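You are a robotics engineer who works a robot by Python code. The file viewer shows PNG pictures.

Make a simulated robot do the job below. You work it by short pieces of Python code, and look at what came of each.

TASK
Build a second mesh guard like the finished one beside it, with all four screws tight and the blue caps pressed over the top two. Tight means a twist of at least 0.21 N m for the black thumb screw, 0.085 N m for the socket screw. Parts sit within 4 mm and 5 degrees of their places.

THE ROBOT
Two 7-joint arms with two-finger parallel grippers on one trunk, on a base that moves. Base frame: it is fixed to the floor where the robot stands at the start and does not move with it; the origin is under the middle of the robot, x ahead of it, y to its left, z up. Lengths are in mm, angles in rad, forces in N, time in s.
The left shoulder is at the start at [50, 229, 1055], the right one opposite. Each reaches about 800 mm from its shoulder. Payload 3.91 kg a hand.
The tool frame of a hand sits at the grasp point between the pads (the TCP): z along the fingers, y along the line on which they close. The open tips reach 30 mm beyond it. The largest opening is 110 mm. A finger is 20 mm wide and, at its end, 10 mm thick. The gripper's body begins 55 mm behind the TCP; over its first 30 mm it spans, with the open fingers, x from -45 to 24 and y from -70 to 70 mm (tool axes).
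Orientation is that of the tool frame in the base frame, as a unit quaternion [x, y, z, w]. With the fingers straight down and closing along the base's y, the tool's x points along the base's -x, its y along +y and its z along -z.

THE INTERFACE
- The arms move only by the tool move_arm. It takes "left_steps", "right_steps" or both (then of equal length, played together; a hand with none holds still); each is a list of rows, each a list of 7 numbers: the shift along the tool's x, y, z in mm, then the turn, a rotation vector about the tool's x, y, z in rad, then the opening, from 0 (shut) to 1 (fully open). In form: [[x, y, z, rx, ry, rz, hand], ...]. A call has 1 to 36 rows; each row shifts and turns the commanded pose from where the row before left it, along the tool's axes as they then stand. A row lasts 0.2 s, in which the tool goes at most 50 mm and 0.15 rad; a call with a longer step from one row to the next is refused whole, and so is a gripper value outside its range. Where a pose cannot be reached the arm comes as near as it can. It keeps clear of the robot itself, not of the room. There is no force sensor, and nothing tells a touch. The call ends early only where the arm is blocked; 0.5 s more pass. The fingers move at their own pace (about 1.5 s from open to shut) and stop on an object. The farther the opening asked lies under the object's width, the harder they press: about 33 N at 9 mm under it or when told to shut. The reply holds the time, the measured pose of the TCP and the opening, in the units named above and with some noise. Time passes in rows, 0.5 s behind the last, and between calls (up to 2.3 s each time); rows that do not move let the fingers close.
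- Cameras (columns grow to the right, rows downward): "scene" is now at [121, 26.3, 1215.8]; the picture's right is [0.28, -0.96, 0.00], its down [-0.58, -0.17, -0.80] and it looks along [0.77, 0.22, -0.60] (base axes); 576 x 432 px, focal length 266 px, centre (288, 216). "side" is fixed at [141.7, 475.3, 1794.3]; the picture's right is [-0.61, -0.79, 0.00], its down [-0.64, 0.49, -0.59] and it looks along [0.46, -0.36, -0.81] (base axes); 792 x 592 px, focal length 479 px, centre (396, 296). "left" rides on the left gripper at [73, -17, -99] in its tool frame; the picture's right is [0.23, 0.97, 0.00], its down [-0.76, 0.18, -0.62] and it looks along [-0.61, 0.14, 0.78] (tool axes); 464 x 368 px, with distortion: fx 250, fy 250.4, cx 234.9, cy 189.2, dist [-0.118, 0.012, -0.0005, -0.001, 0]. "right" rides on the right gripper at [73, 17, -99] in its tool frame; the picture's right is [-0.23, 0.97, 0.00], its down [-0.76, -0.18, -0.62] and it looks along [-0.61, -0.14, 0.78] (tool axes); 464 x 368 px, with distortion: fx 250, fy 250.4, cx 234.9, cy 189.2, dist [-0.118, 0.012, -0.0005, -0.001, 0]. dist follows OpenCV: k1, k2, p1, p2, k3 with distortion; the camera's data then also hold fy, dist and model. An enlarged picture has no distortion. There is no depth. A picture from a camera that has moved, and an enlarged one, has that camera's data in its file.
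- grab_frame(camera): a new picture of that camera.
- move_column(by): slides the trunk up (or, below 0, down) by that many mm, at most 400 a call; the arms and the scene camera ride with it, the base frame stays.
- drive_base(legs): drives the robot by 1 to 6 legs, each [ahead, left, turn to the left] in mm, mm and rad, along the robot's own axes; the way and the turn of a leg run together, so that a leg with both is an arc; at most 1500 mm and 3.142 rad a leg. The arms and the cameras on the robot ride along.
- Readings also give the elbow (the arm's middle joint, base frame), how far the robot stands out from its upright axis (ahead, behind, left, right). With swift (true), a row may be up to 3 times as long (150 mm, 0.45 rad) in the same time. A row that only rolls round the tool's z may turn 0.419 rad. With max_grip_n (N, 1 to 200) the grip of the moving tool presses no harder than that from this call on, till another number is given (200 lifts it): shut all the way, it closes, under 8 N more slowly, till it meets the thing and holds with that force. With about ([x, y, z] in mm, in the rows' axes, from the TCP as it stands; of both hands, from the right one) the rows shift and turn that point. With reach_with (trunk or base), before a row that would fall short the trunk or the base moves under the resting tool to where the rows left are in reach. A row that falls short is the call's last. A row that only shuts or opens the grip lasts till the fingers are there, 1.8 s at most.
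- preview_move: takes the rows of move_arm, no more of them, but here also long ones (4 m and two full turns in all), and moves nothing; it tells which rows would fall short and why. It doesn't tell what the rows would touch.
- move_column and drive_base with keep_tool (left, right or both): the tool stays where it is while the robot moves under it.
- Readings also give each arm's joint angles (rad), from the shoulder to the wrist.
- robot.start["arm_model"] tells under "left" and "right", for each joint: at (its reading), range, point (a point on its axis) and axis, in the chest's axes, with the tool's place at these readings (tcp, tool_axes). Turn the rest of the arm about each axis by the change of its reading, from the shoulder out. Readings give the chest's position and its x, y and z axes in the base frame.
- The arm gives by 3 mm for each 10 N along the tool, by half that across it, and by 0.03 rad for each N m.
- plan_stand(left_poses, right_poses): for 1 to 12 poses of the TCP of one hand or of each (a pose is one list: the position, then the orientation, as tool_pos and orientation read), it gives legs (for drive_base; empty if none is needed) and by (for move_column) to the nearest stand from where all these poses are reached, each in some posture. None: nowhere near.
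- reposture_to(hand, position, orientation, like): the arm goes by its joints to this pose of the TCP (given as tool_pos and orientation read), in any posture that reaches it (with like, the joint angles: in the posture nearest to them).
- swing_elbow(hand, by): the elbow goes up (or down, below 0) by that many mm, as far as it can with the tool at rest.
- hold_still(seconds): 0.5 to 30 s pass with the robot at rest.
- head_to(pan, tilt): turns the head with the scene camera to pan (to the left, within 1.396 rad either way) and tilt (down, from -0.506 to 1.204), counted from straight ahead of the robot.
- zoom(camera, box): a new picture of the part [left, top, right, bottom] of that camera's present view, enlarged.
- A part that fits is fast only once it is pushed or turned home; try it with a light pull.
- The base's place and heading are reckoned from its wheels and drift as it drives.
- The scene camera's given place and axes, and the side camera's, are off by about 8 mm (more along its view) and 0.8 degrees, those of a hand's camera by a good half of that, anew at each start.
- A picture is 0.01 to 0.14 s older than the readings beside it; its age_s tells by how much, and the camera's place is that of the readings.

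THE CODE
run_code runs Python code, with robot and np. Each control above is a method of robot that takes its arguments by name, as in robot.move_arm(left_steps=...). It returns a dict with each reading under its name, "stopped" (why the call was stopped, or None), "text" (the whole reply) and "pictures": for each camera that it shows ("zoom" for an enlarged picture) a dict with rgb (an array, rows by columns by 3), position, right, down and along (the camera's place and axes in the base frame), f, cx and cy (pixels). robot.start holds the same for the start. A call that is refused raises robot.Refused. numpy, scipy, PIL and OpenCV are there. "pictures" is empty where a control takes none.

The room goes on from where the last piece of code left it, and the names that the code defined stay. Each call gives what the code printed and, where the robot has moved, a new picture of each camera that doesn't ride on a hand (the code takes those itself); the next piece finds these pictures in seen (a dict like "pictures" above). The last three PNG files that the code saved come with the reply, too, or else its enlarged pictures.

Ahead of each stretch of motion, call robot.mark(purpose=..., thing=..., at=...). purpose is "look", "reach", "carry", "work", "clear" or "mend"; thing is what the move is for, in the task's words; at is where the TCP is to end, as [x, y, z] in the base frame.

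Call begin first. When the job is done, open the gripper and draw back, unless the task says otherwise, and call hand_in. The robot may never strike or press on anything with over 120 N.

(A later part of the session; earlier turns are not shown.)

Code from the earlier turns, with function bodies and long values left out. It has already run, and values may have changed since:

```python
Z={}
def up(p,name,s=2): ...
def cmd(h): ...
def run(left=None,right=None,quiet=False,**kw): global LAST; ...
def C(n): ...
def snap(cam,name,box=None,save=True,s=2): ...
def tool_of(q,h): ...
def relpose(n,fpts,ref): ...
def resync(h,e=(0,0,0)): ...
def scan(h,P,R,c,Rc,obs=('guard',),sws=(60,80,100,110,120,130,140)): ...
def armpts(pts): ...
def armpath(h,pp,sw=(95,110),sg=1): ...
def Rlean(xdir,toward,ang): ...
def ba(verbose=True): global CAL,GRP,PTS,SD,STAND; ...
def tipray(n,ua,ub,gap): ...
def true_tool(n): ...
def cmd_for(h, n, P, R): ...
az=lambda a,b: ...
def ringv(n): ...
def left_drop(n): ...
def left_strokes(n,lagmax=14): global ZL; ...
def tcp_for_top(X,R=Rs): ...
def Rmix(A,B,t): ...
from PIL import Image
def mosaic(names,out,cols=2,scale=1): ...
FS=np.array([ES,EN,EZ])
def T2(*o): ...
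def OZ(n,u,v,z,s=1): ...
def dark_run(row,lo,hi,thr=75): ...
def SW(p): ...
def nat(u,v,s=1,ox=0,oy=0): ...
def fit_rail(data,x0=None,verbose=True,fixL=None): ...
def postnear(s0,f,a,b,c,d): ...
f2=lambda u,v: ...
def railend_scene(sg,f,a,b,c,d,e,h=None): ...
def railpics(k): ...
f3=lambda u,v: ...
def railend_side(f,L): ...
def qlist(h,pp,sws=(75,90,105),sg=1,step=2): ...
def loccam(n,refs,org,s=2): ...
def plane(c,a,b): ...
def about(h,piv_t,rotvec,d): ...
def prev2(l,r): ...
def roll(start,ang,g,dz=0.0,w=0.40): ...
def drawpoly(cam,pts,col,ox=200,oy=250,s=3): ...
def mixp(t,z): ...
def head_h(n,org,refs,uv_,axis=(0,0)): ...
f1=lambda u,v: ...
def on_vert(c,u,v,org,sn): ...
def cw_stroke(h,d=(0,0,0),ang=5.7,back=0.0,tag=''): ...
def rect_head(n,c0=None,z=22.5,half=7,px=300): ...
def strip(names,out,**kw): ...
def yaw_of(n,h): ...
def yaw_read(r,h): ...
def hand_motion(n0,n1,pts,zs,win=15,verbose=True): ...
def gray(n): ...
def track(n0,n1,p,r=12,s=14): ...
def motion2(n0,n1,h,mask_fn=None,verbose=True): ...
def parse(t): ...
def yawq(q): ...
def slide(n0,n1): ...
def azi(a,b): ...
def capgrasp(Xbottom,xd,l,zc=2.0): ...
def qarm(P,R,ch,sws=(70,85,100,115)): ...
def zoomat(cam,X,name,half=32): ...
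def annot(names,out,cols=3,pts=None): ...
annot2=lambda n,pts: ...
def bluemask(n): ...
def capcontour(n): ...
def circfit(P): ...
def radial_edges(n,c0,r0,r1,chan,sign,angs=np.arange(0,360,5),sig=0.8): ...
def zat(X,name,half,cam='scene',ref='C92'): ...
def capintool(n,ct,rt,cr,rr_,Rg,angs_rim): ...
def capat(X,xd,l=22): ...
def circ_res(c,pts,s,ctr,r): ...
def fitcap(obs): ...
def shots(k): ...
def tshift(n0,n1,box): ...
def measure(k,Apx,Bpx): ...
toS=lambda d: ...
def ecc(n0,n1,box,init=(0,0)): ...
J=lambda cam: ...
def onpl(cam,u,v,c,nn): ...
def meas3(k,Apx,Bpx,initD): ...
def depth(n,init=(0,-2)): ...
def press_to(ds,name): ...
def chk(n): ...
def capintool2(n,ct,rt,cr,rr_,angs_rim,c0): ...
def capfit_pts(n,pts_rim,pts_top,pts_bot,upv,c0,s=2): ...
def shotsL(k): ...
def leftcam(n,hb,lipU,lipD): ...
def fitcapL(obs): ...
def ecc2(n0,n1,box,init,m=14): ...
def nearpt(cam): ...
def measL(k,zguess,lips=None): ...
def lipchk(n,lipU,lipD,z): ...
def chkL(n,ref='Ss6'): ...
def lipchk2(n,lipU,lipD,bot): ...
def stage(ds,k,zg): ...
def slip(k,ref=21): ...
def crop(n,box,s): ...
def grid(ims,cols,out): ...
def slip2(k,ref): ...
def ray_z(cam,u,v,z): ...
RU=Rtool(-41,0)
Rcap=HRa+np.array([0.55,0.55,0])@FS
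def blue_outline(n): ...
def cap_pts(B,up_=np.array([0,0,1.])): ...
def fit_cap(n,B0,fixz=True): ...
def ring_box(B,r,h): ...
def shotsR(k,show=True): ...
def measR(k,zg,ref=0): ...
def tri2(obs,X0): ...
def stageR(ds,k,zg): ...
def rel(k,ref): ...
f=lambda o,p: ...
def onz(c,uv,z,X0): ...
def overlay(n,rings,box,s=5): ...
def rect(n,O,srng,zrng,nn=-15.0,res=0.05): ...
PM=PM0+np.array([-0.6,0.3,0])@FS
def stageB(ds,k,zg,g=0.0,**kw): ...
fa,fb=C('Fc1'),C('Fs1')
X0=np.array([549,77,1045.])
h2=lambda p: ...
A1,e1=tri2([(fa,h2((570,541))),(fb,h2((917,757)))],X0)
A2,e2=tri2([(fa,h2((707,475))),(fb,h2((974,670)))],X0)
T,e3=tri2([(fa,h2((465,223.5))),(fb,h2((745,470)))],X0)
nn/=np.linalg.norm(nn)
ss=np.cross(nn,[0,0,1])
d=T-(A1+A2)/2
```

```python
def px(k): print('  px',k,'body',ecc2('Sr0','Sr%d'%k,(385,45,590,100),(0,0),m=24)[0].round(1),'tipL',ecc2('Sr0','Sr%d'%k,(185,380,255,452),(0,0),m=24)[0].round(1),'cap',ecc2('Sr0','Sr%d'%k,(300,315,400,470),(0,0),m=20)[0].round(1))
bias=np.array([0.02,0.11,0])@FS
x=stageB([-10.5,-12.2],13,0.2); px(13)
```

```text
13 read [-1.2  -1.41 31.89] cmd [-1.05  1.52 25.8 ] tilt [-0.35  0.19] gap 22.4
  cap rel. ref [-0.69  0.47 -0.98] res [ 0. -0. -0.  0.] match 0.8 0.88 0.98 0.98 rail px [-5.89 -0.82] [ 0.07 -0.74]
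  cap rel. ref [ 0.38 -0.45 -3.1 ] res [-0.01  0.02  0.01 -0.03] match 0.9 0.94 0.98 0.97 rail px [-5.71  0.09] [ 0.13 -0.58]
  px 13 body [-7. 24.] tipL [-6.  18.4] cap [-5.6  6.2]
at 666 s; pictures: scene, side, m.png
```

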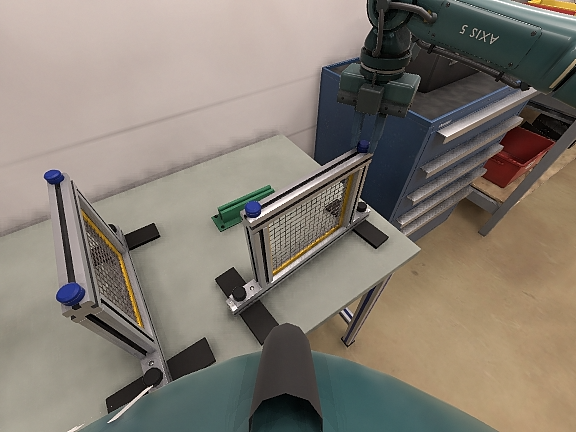

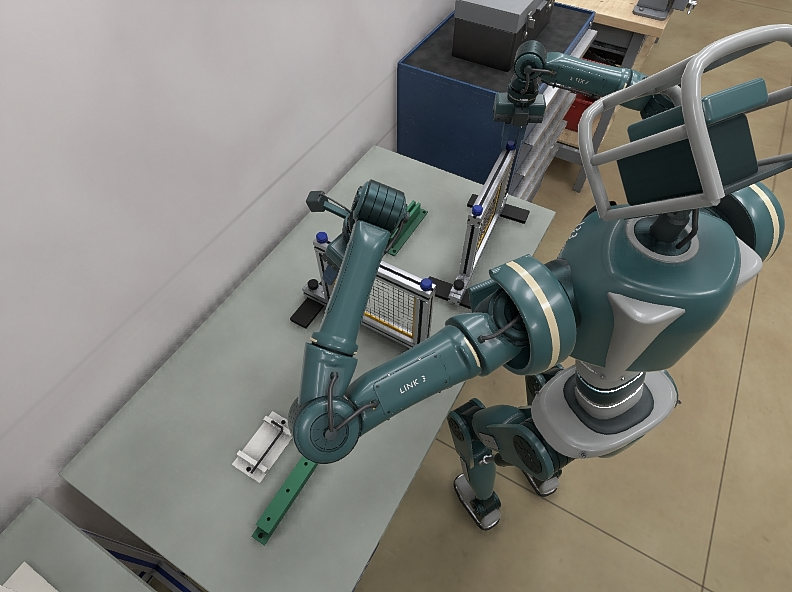

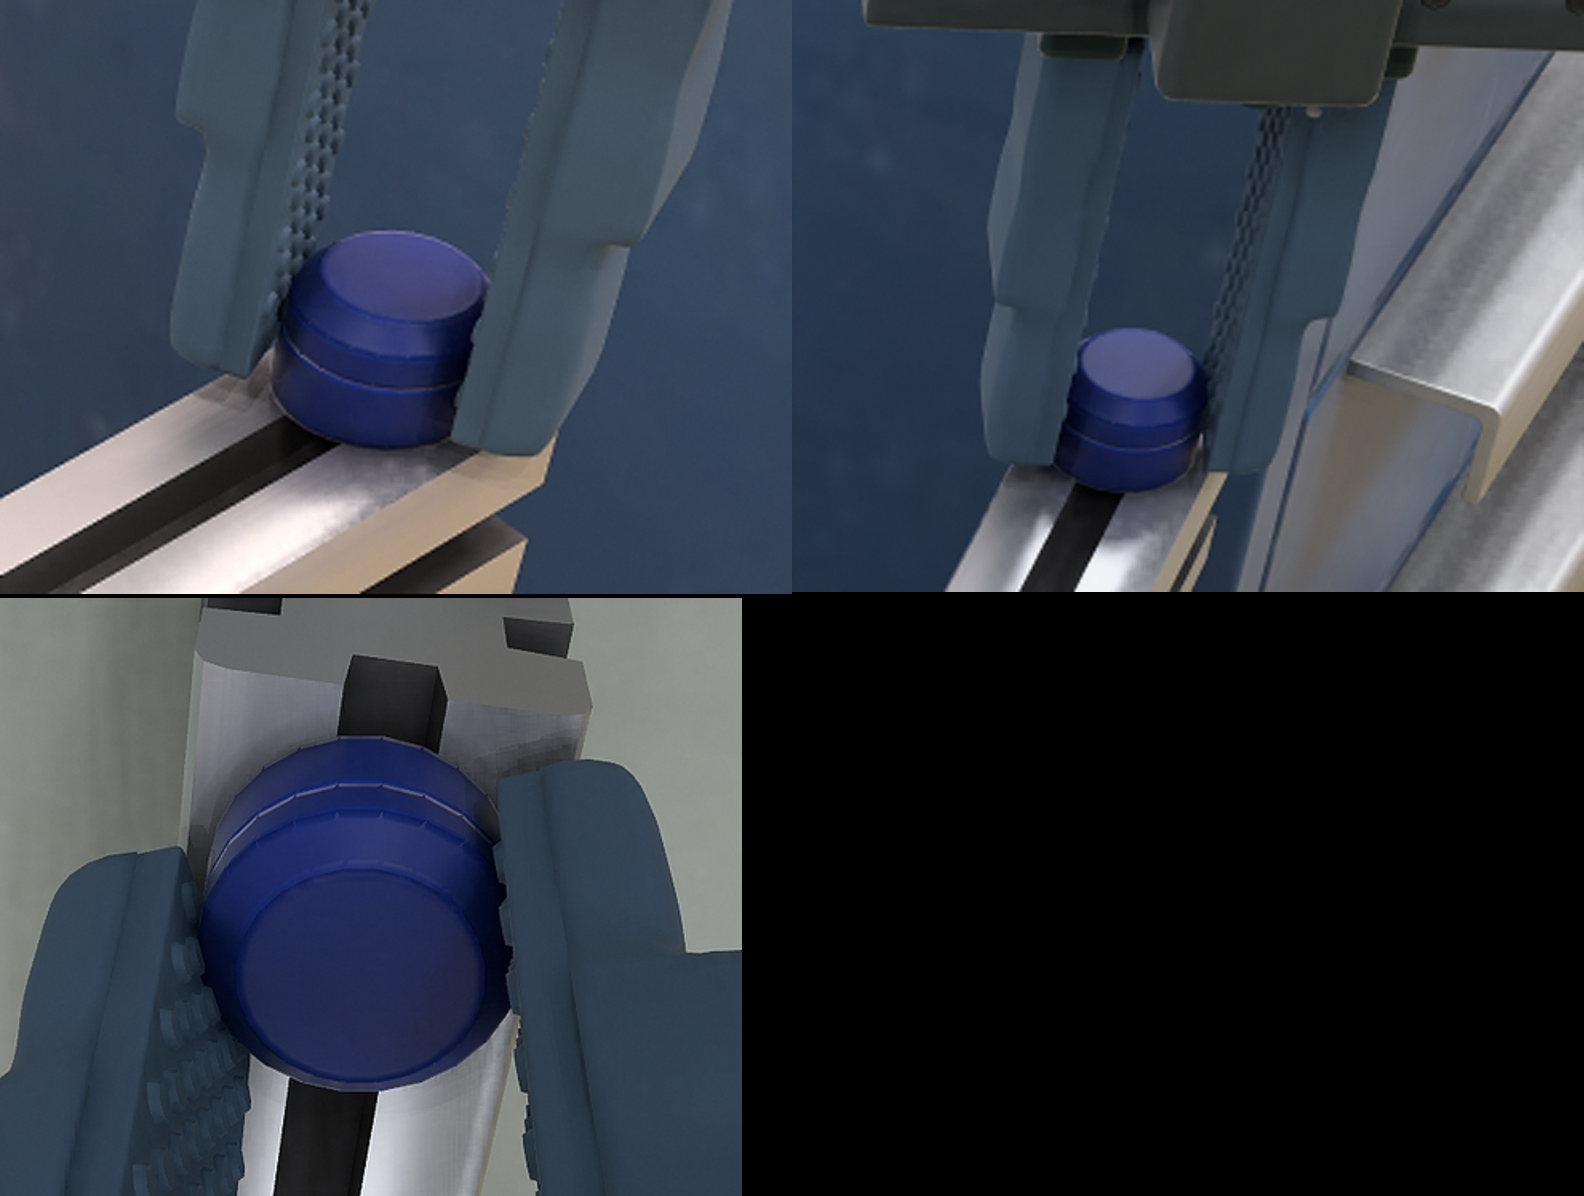

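```python
x=stageB([-9.5,-7,-5,-4],14,-1.0); px(14)
```

```text
14 read [-1.11 -1.4  31.89] cmd [-1.22  0.62 34.  ] tilt [-0.26  0.15] gap 22.4
  cap rel. ref [-0.63  0.47 -0.92] res [-0.01  0.03  0.01 -0.03] match 0.82 0.89 0.98 0.98 rail px [-1.24 -1.1 ] [ 0.14 -0.53]
  cap rel. ref [ 0.2  -0.53 -2.95] res [ 0.01 -0.02 -0.    0.02] match 0.91 0.93 0.98 0.97 rail px [ 0.18 -0.81] [-0.16 -0.36]
  px 14 body [-6. 24.] tipL [-5.6 17.9] cap [-5.4  6.2]
at 667 s; pictures: scene, side, m.png
```

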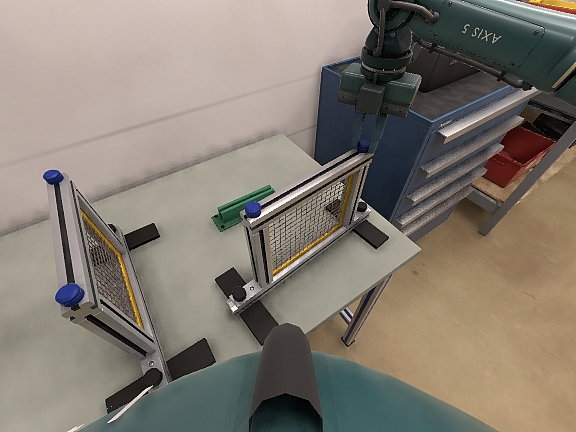

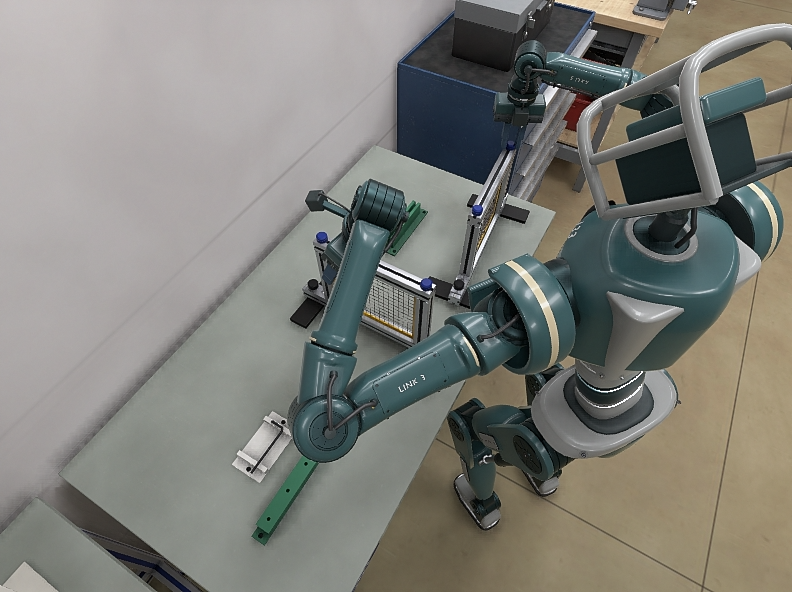

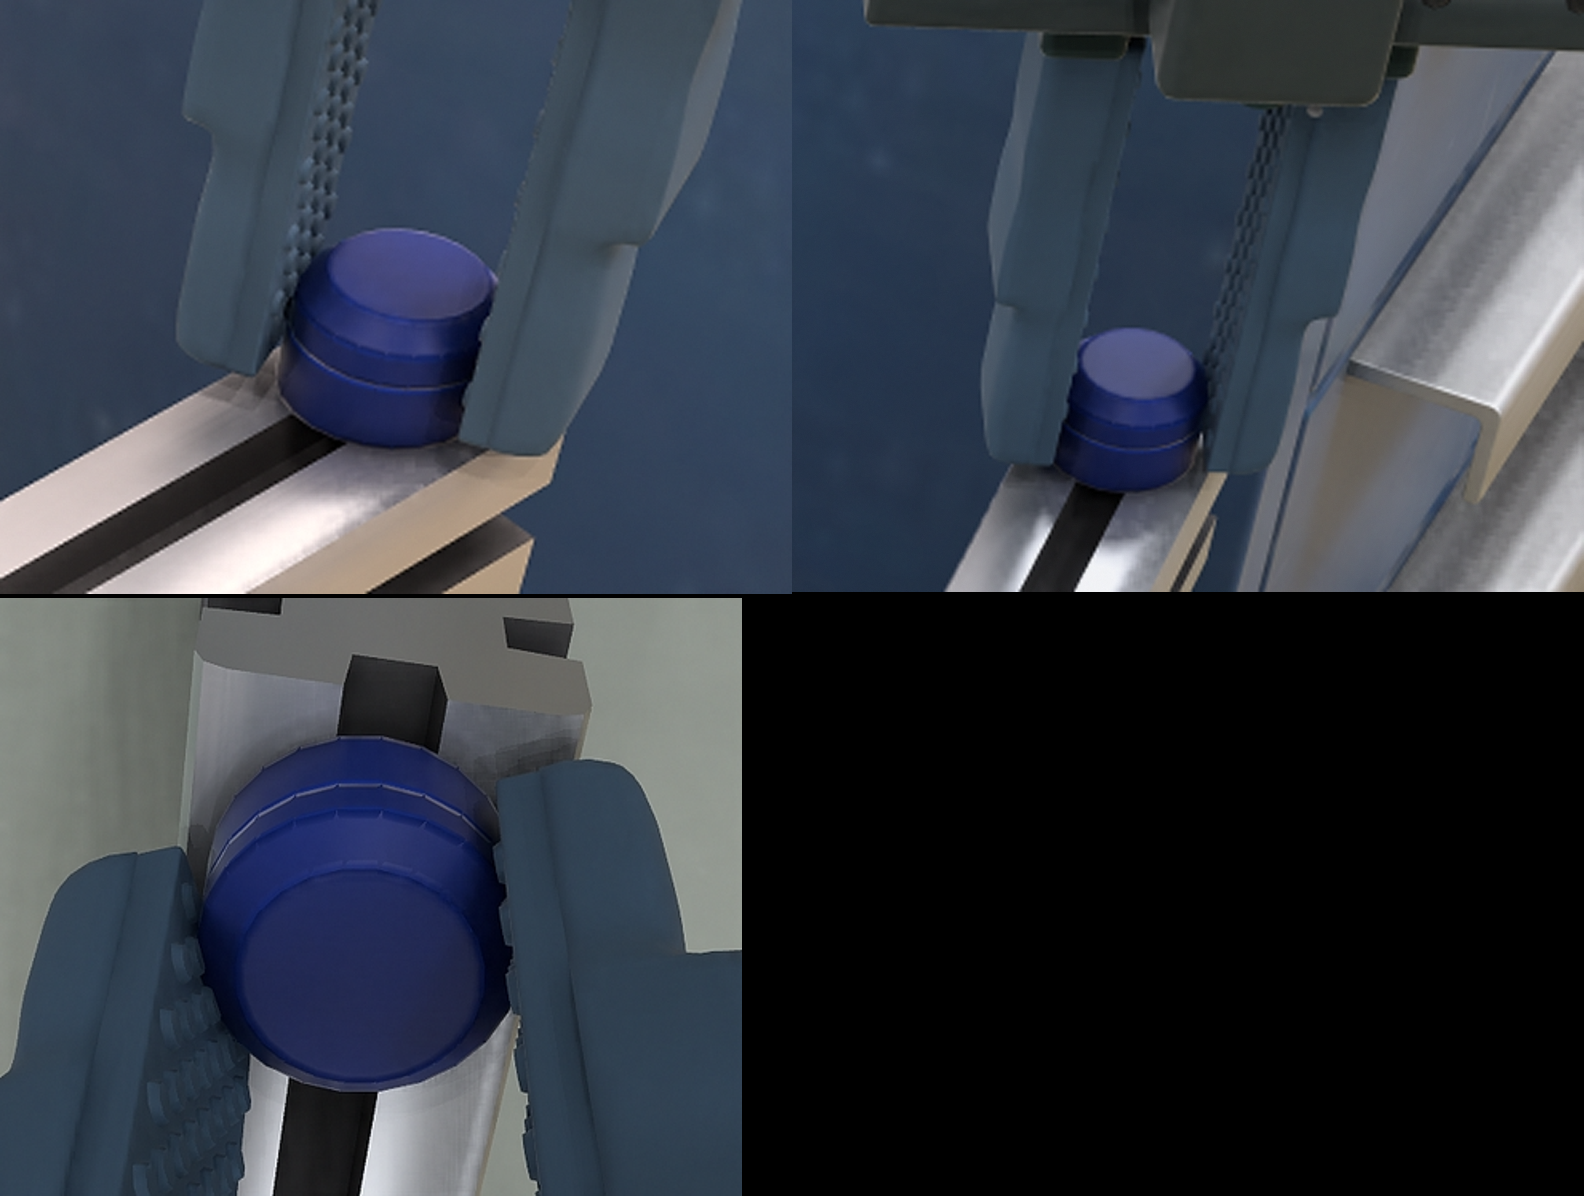

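```python
robot.mark(purpose='clear',thing='right blue cap',at=[float(v) for v in PM-[0,0,2]])
Pc=cmd('right')[0]
run(right=[(Pc,RU,0.28),(Pc+[0,0,1.2],RU,0.28),(Pc+[0,0,2.2],RU,0.28)],quiet=True)
shotsR(15); measR(15,-1.0,ref=-1); measR(15,-1.0,ref=6); px(15)
```

```text
15 read [-2.25 -1.36 32.68] cmd [-1.22  0.62 36.2 ] tilt [-0.1   0.06] gap 31.4
  cap rel. ref [-0.4   0.39 -1.37] res [-0.01  0.02  0.   -0.02] match 0.88 0.94 0.98 0.98 rail px [-0.34 -0.22] [-0.18 -0.43]
  cap rel. ref [-0.29  0.28 -1.42] res [-0.01  0.02  0.   -0.02] match 0.91 0.95 0.99 0.99 rail px [-0.88  0.09] [-0.16 -0.36]
  px 15 body [-10.5  18.1] tipL [-19.8  15.3] cap [-7.6  8.4]
at 668 s; pictures: scene, side, m.png
```

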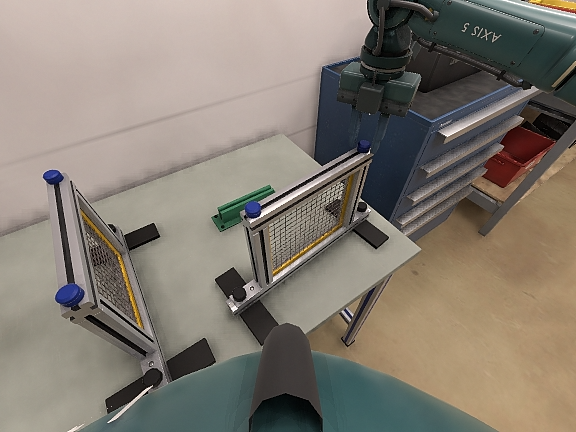

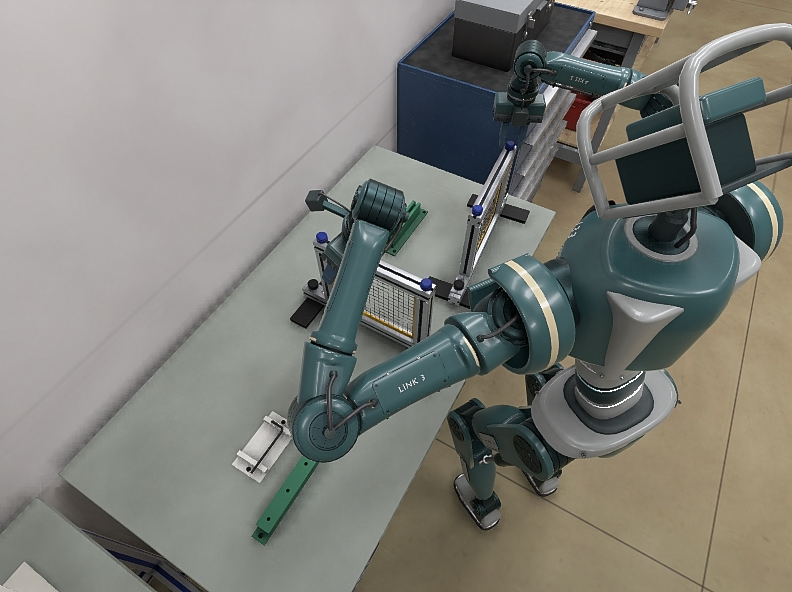

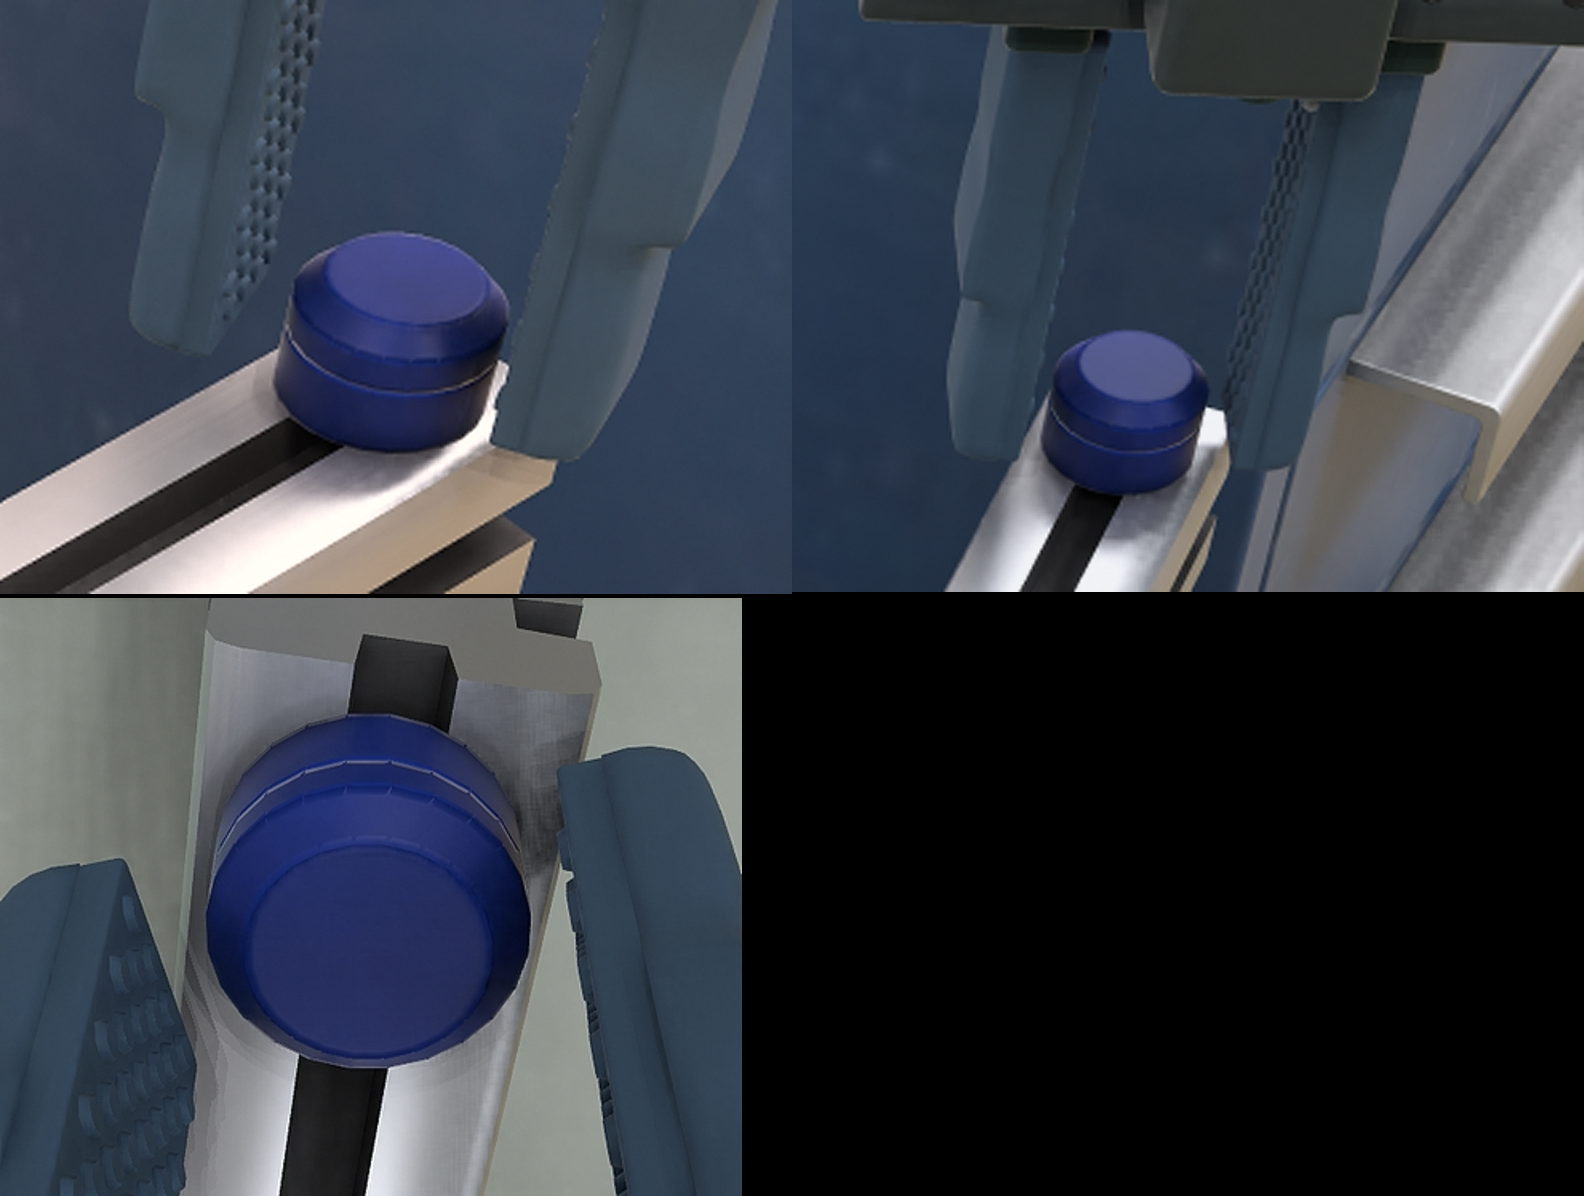

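```python
robot.mark(purpose='work',thing='right blue cap',at=[float(v) for v in cmd('right')[0]+[0,0,2]])
Pq=cmd('right')[0]+0.4*RU[:,1]+0.5*RU[:,0]+[0,0,0.6]
run(right=[(Pq,RU,0.28),(Pq,RU,0.0)],quiet=True,max_grip_n=4)
shotsR(16); measR(16,-1.4,ref=-1); px(16)
run(right=[(Pq+[0,0,d],RU,0.0) for d in (0.5,1.0,1.5)],quiet=True)
shotsR(17); measR(17,0,ref=16); rel(17,16)
```

```text
16 read [-1.42 -0.78 34.94] cmd [-0.61  0.42 36.8 ] tilt [-0.21  0.08] gap 23.2
  cap rel. ref [-0.39  0.46 -1.44] res [-0.    0.01  0.   -0.01] match 0.79 0.91 0.93 0.97 rail px [-1.46 -0.26] [ 0.15 -0.53]
  px 16 body [-5.5 12.2] tipL [-6.5 10.2] cap [-7.8  8.4]
17 read [-2.21 -0.11 34.24] cmd [-0.61  0.42 38.3 ] tilt [-0.07  0.15] gap 23.2
  cap rel. ref [-0.1   0.38  0.59] res [-0.04  0.07  0.02 -0.09] match 0.94 0.97 0.98 0.99 rail px [ 0.93 -0.11] [-0.02 -0.03]
   side: finger px [-1.7 -3. ] cap px [-1.9 -2.9] body px [-2.1 -5. ]
at 670 s; pictures: scene, side, m.png
```

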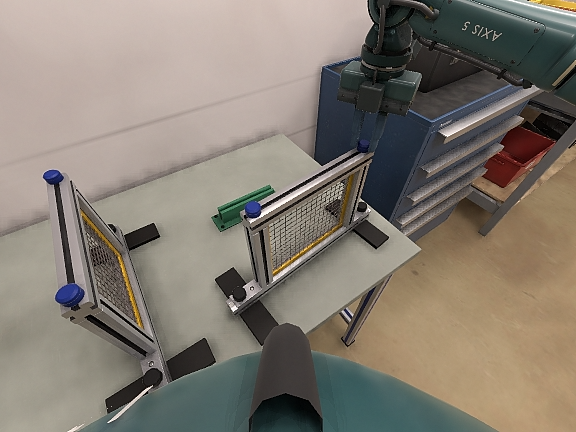

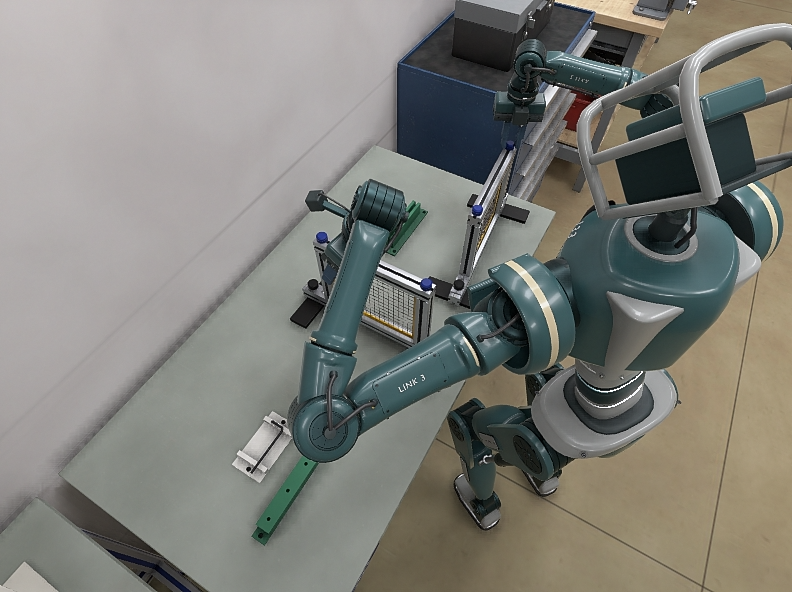

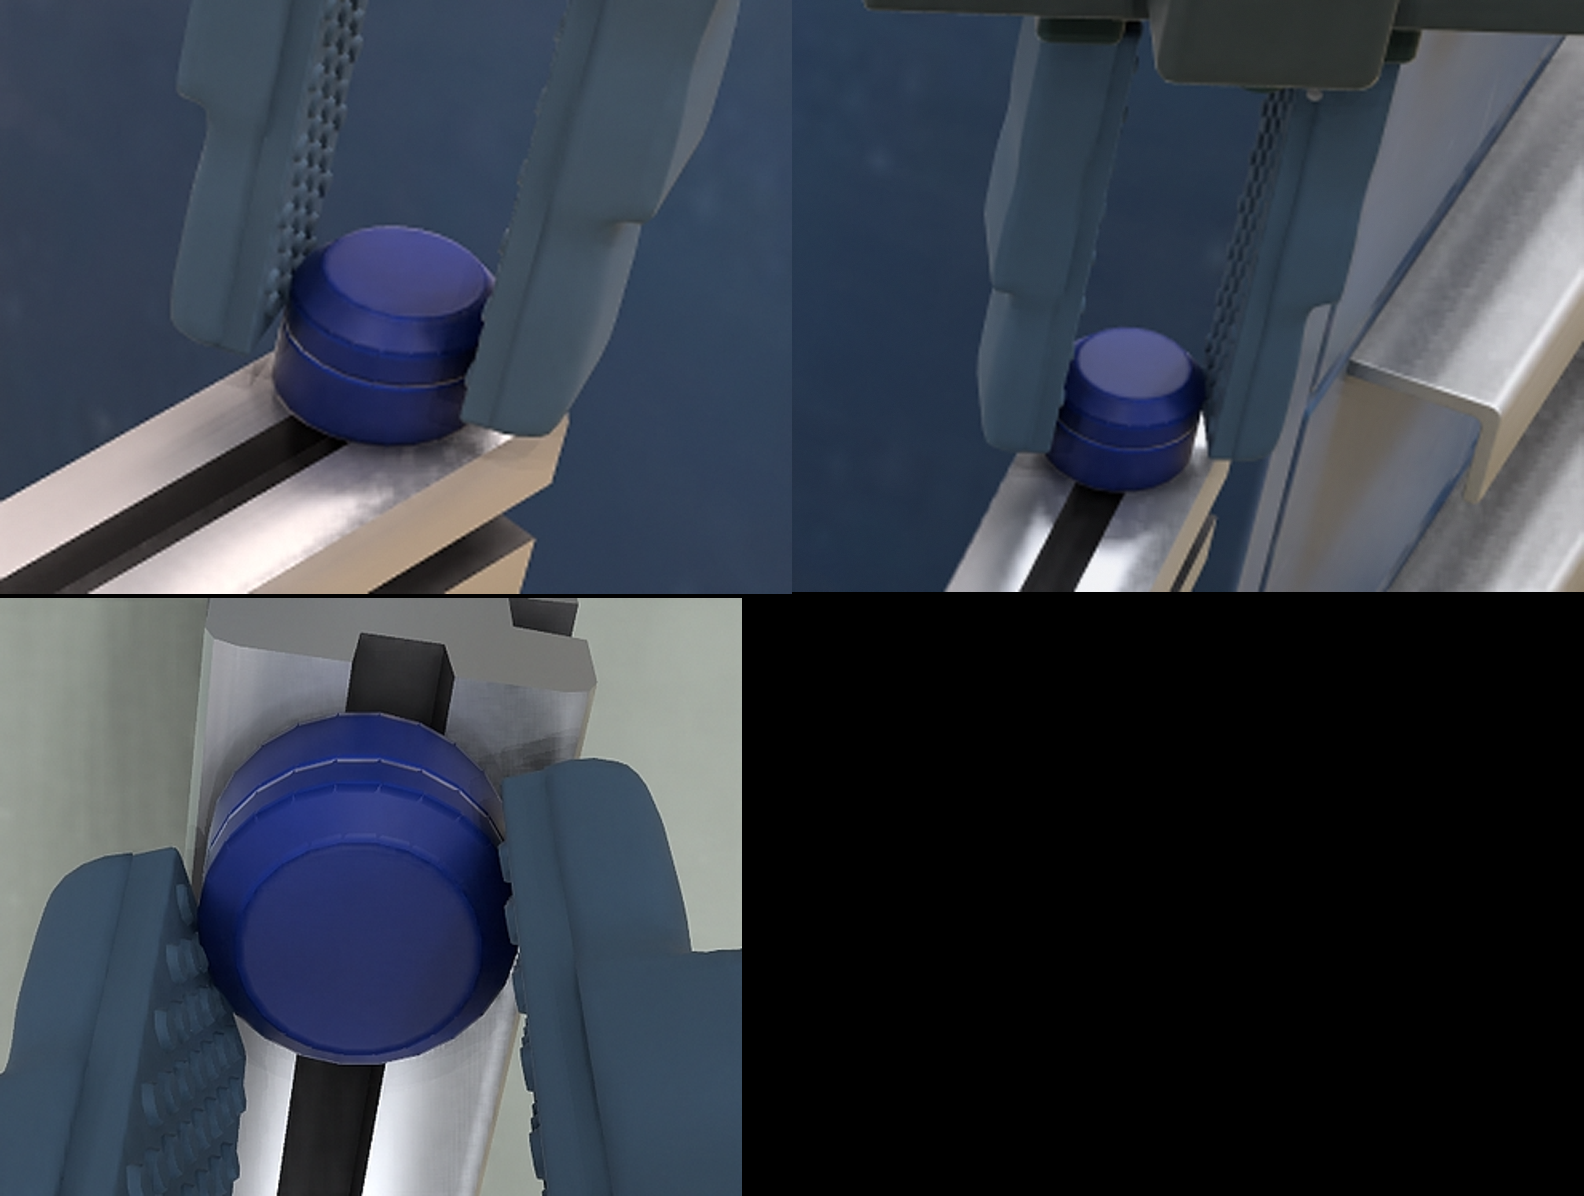

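```python
run(right=[(Pq+[0,0,d],RU,0.0) for d in (1.9,2.2)],quiet=True)
shotsR(18); measR(18,0.8,ref=16); rel(18,17)
```

```text
18 read [-2.09 -0.47 36.09] cmd [-0.61  0.42 39.  ] tilt [-0.1   0.13] gap 22.7
  cap rel. ref [0.45 0.11 1.58] res [ 0. -0. -0.  0.] match 0.88 0.93 0.99 0.99 rail px [-0.15 -0.14] [-0.04 -0.1 ]
   side: finger px [ 2.3 -4.7] cap px [ 4.  -7.7] body px [ 3. -6.]
at 670 s; pictures: scene, side, m.png
```

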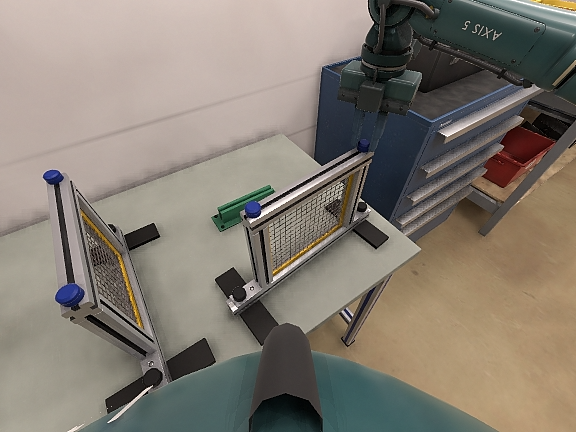

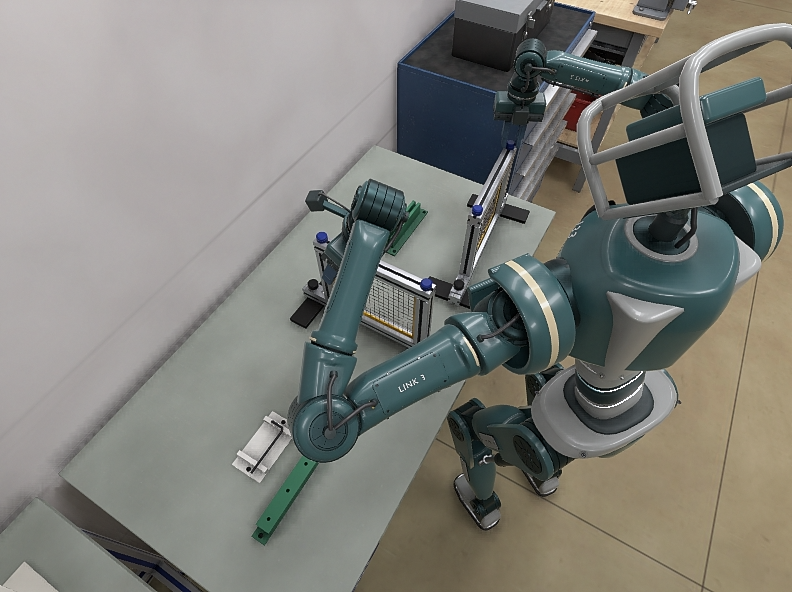

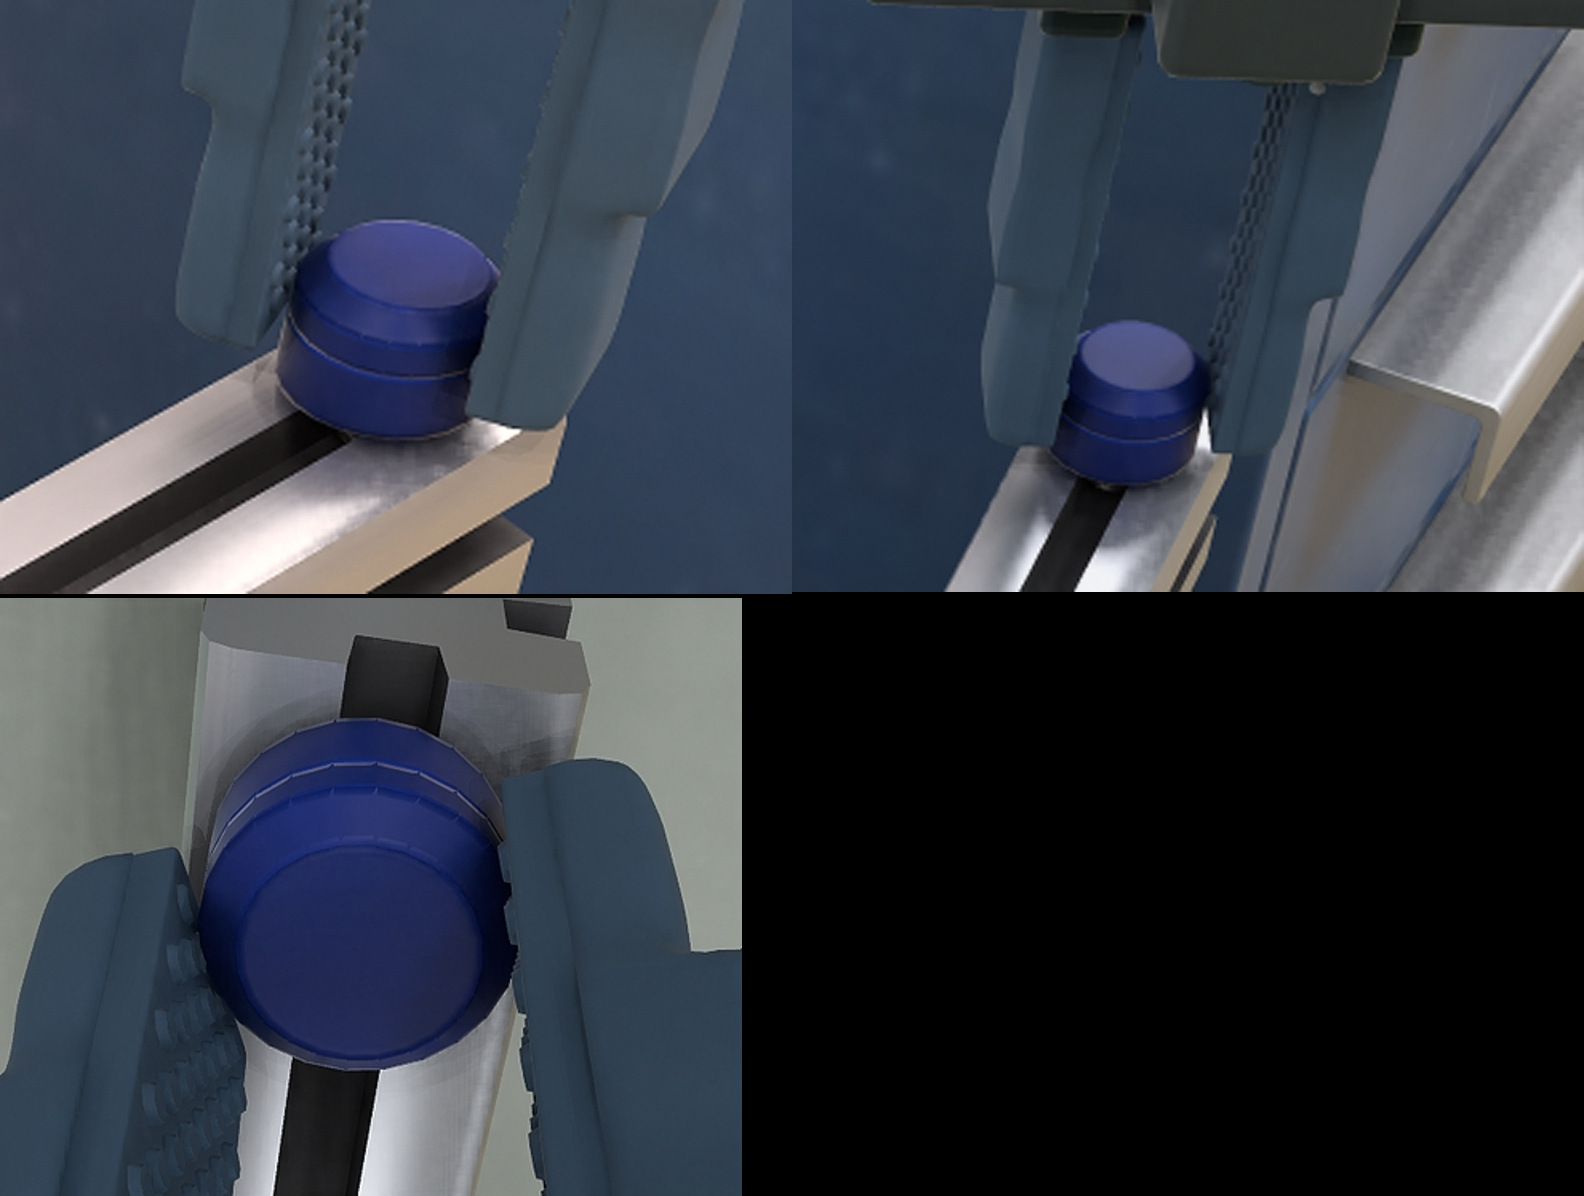

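```python
PH=Rcap+np.array([0.0,0.2,37.8])@FS
robot.mark(purpose='mend',thing='right blue cap',at=[float(v) for v in PH])
Pc=cmd('right')[0]
run(right=[(Pc-[0,0,0.7],RU,0.0),(Pc-[0,0,0.7],RU,0.27),(PH,RU,0.27),(PH,RU,0.27)],quiet=True,max_grip_n=200)
shotsR(19); measR(19,0,ref=-1); measR(19,1.4,ref=15); px(19)
```

```text
19 read [ 0.05  0.54 35.22] cmd [ 0.   0.2 37.8] tilt [-0.09  0.15] gap 30.0
  cap rel. ref [ 0.33  0.18 -0.28] res [-0.01  0.03  0.01 -0.03] match 0.89 0.94 0.98 0.98 rail px [-0.47 -0.28] [ 0.14 -0.53]
  cap rel. ref [ 0.35 -0.28  1.35] res [-0.  0.  0. -0.] match 0.91 0.94 0.99 0.99 rail px [-0.12 -0.05] [-0.04 -0.1 ]
  px 19 body [-9.3  1.2] tipL [-13.    0.7] cap [-3.   0.1]
at 671 s; pictures: scene, side, m.png
```

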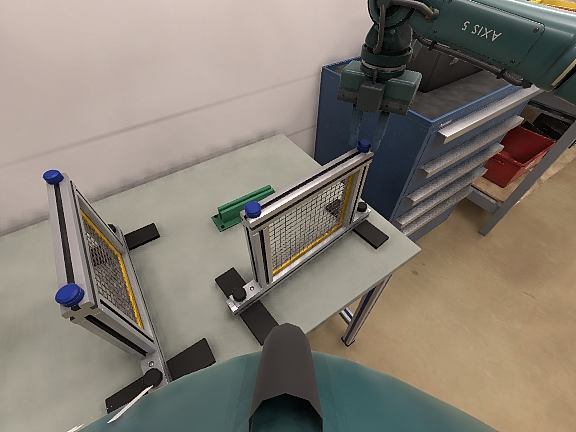

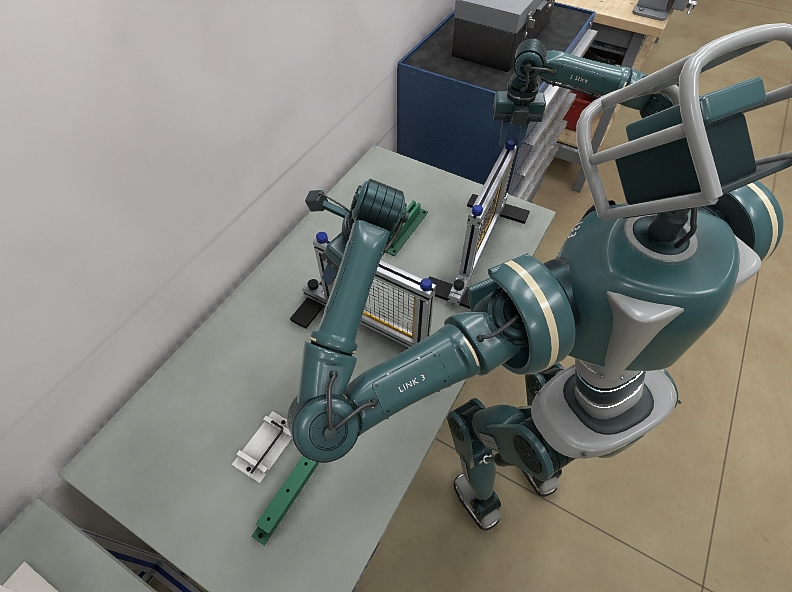

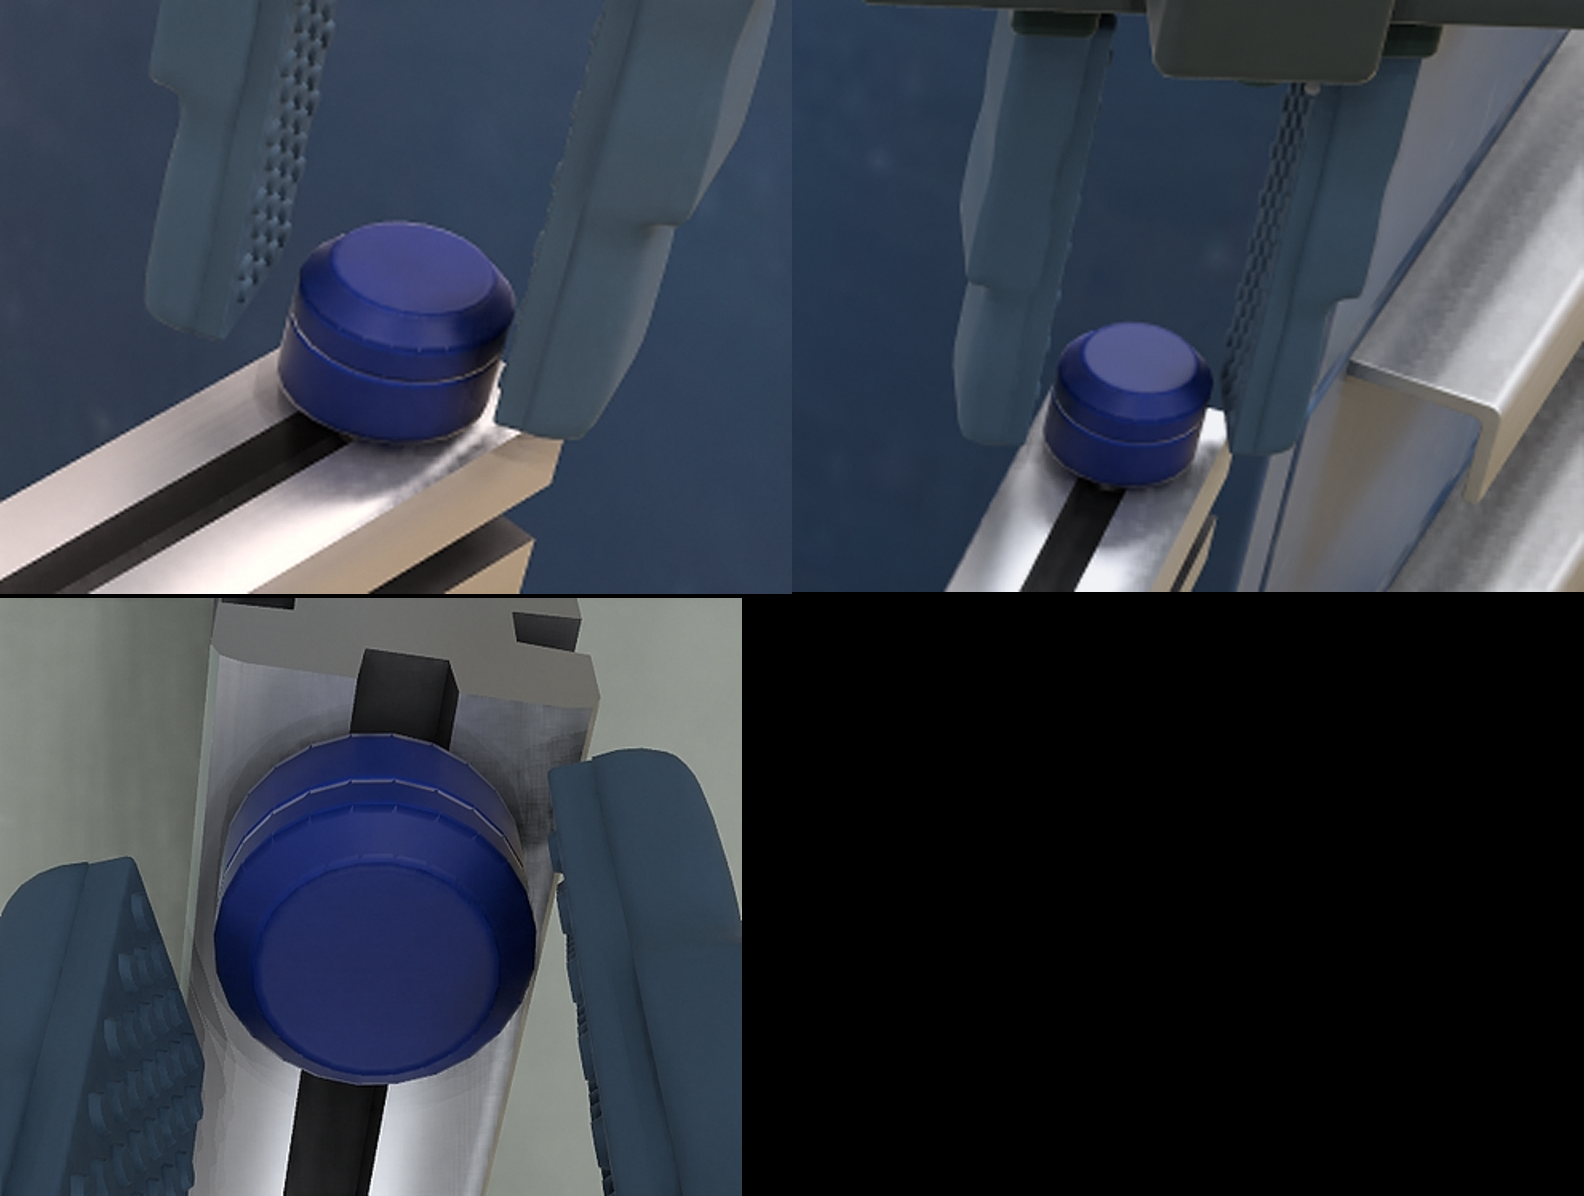

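```python
PH=PH+0.6*RU[:,1]
run(right=[(PH,RU,0.27),(PH,RU,0.0)],quiet=True)
shotsR(20); measR(20,0); px(20)
print((FS@(PH-Rcap)).round(2))
```

```text
20 read [-0.48  0.11 34.83] cmd [ 0.22 -0.36 37.8 ] tilt [0.   0.15] gap 22.4
  cap rel. ref [ 0.25  0.76 -0.6 ] res [-0.04  0.07  0.02 -0.09] match 0.83 0.9 0.98 0.98 rail px [-1.15 -0.13] [ 0.13 -0.56]
  px 20 body [-4.5  0.6] tipL [-3.6  0.1] cap [-5.3  1. ]
[ 0.22 -0.36 37.8 ]
at 672 s; pictures: scene, side, m.png
```

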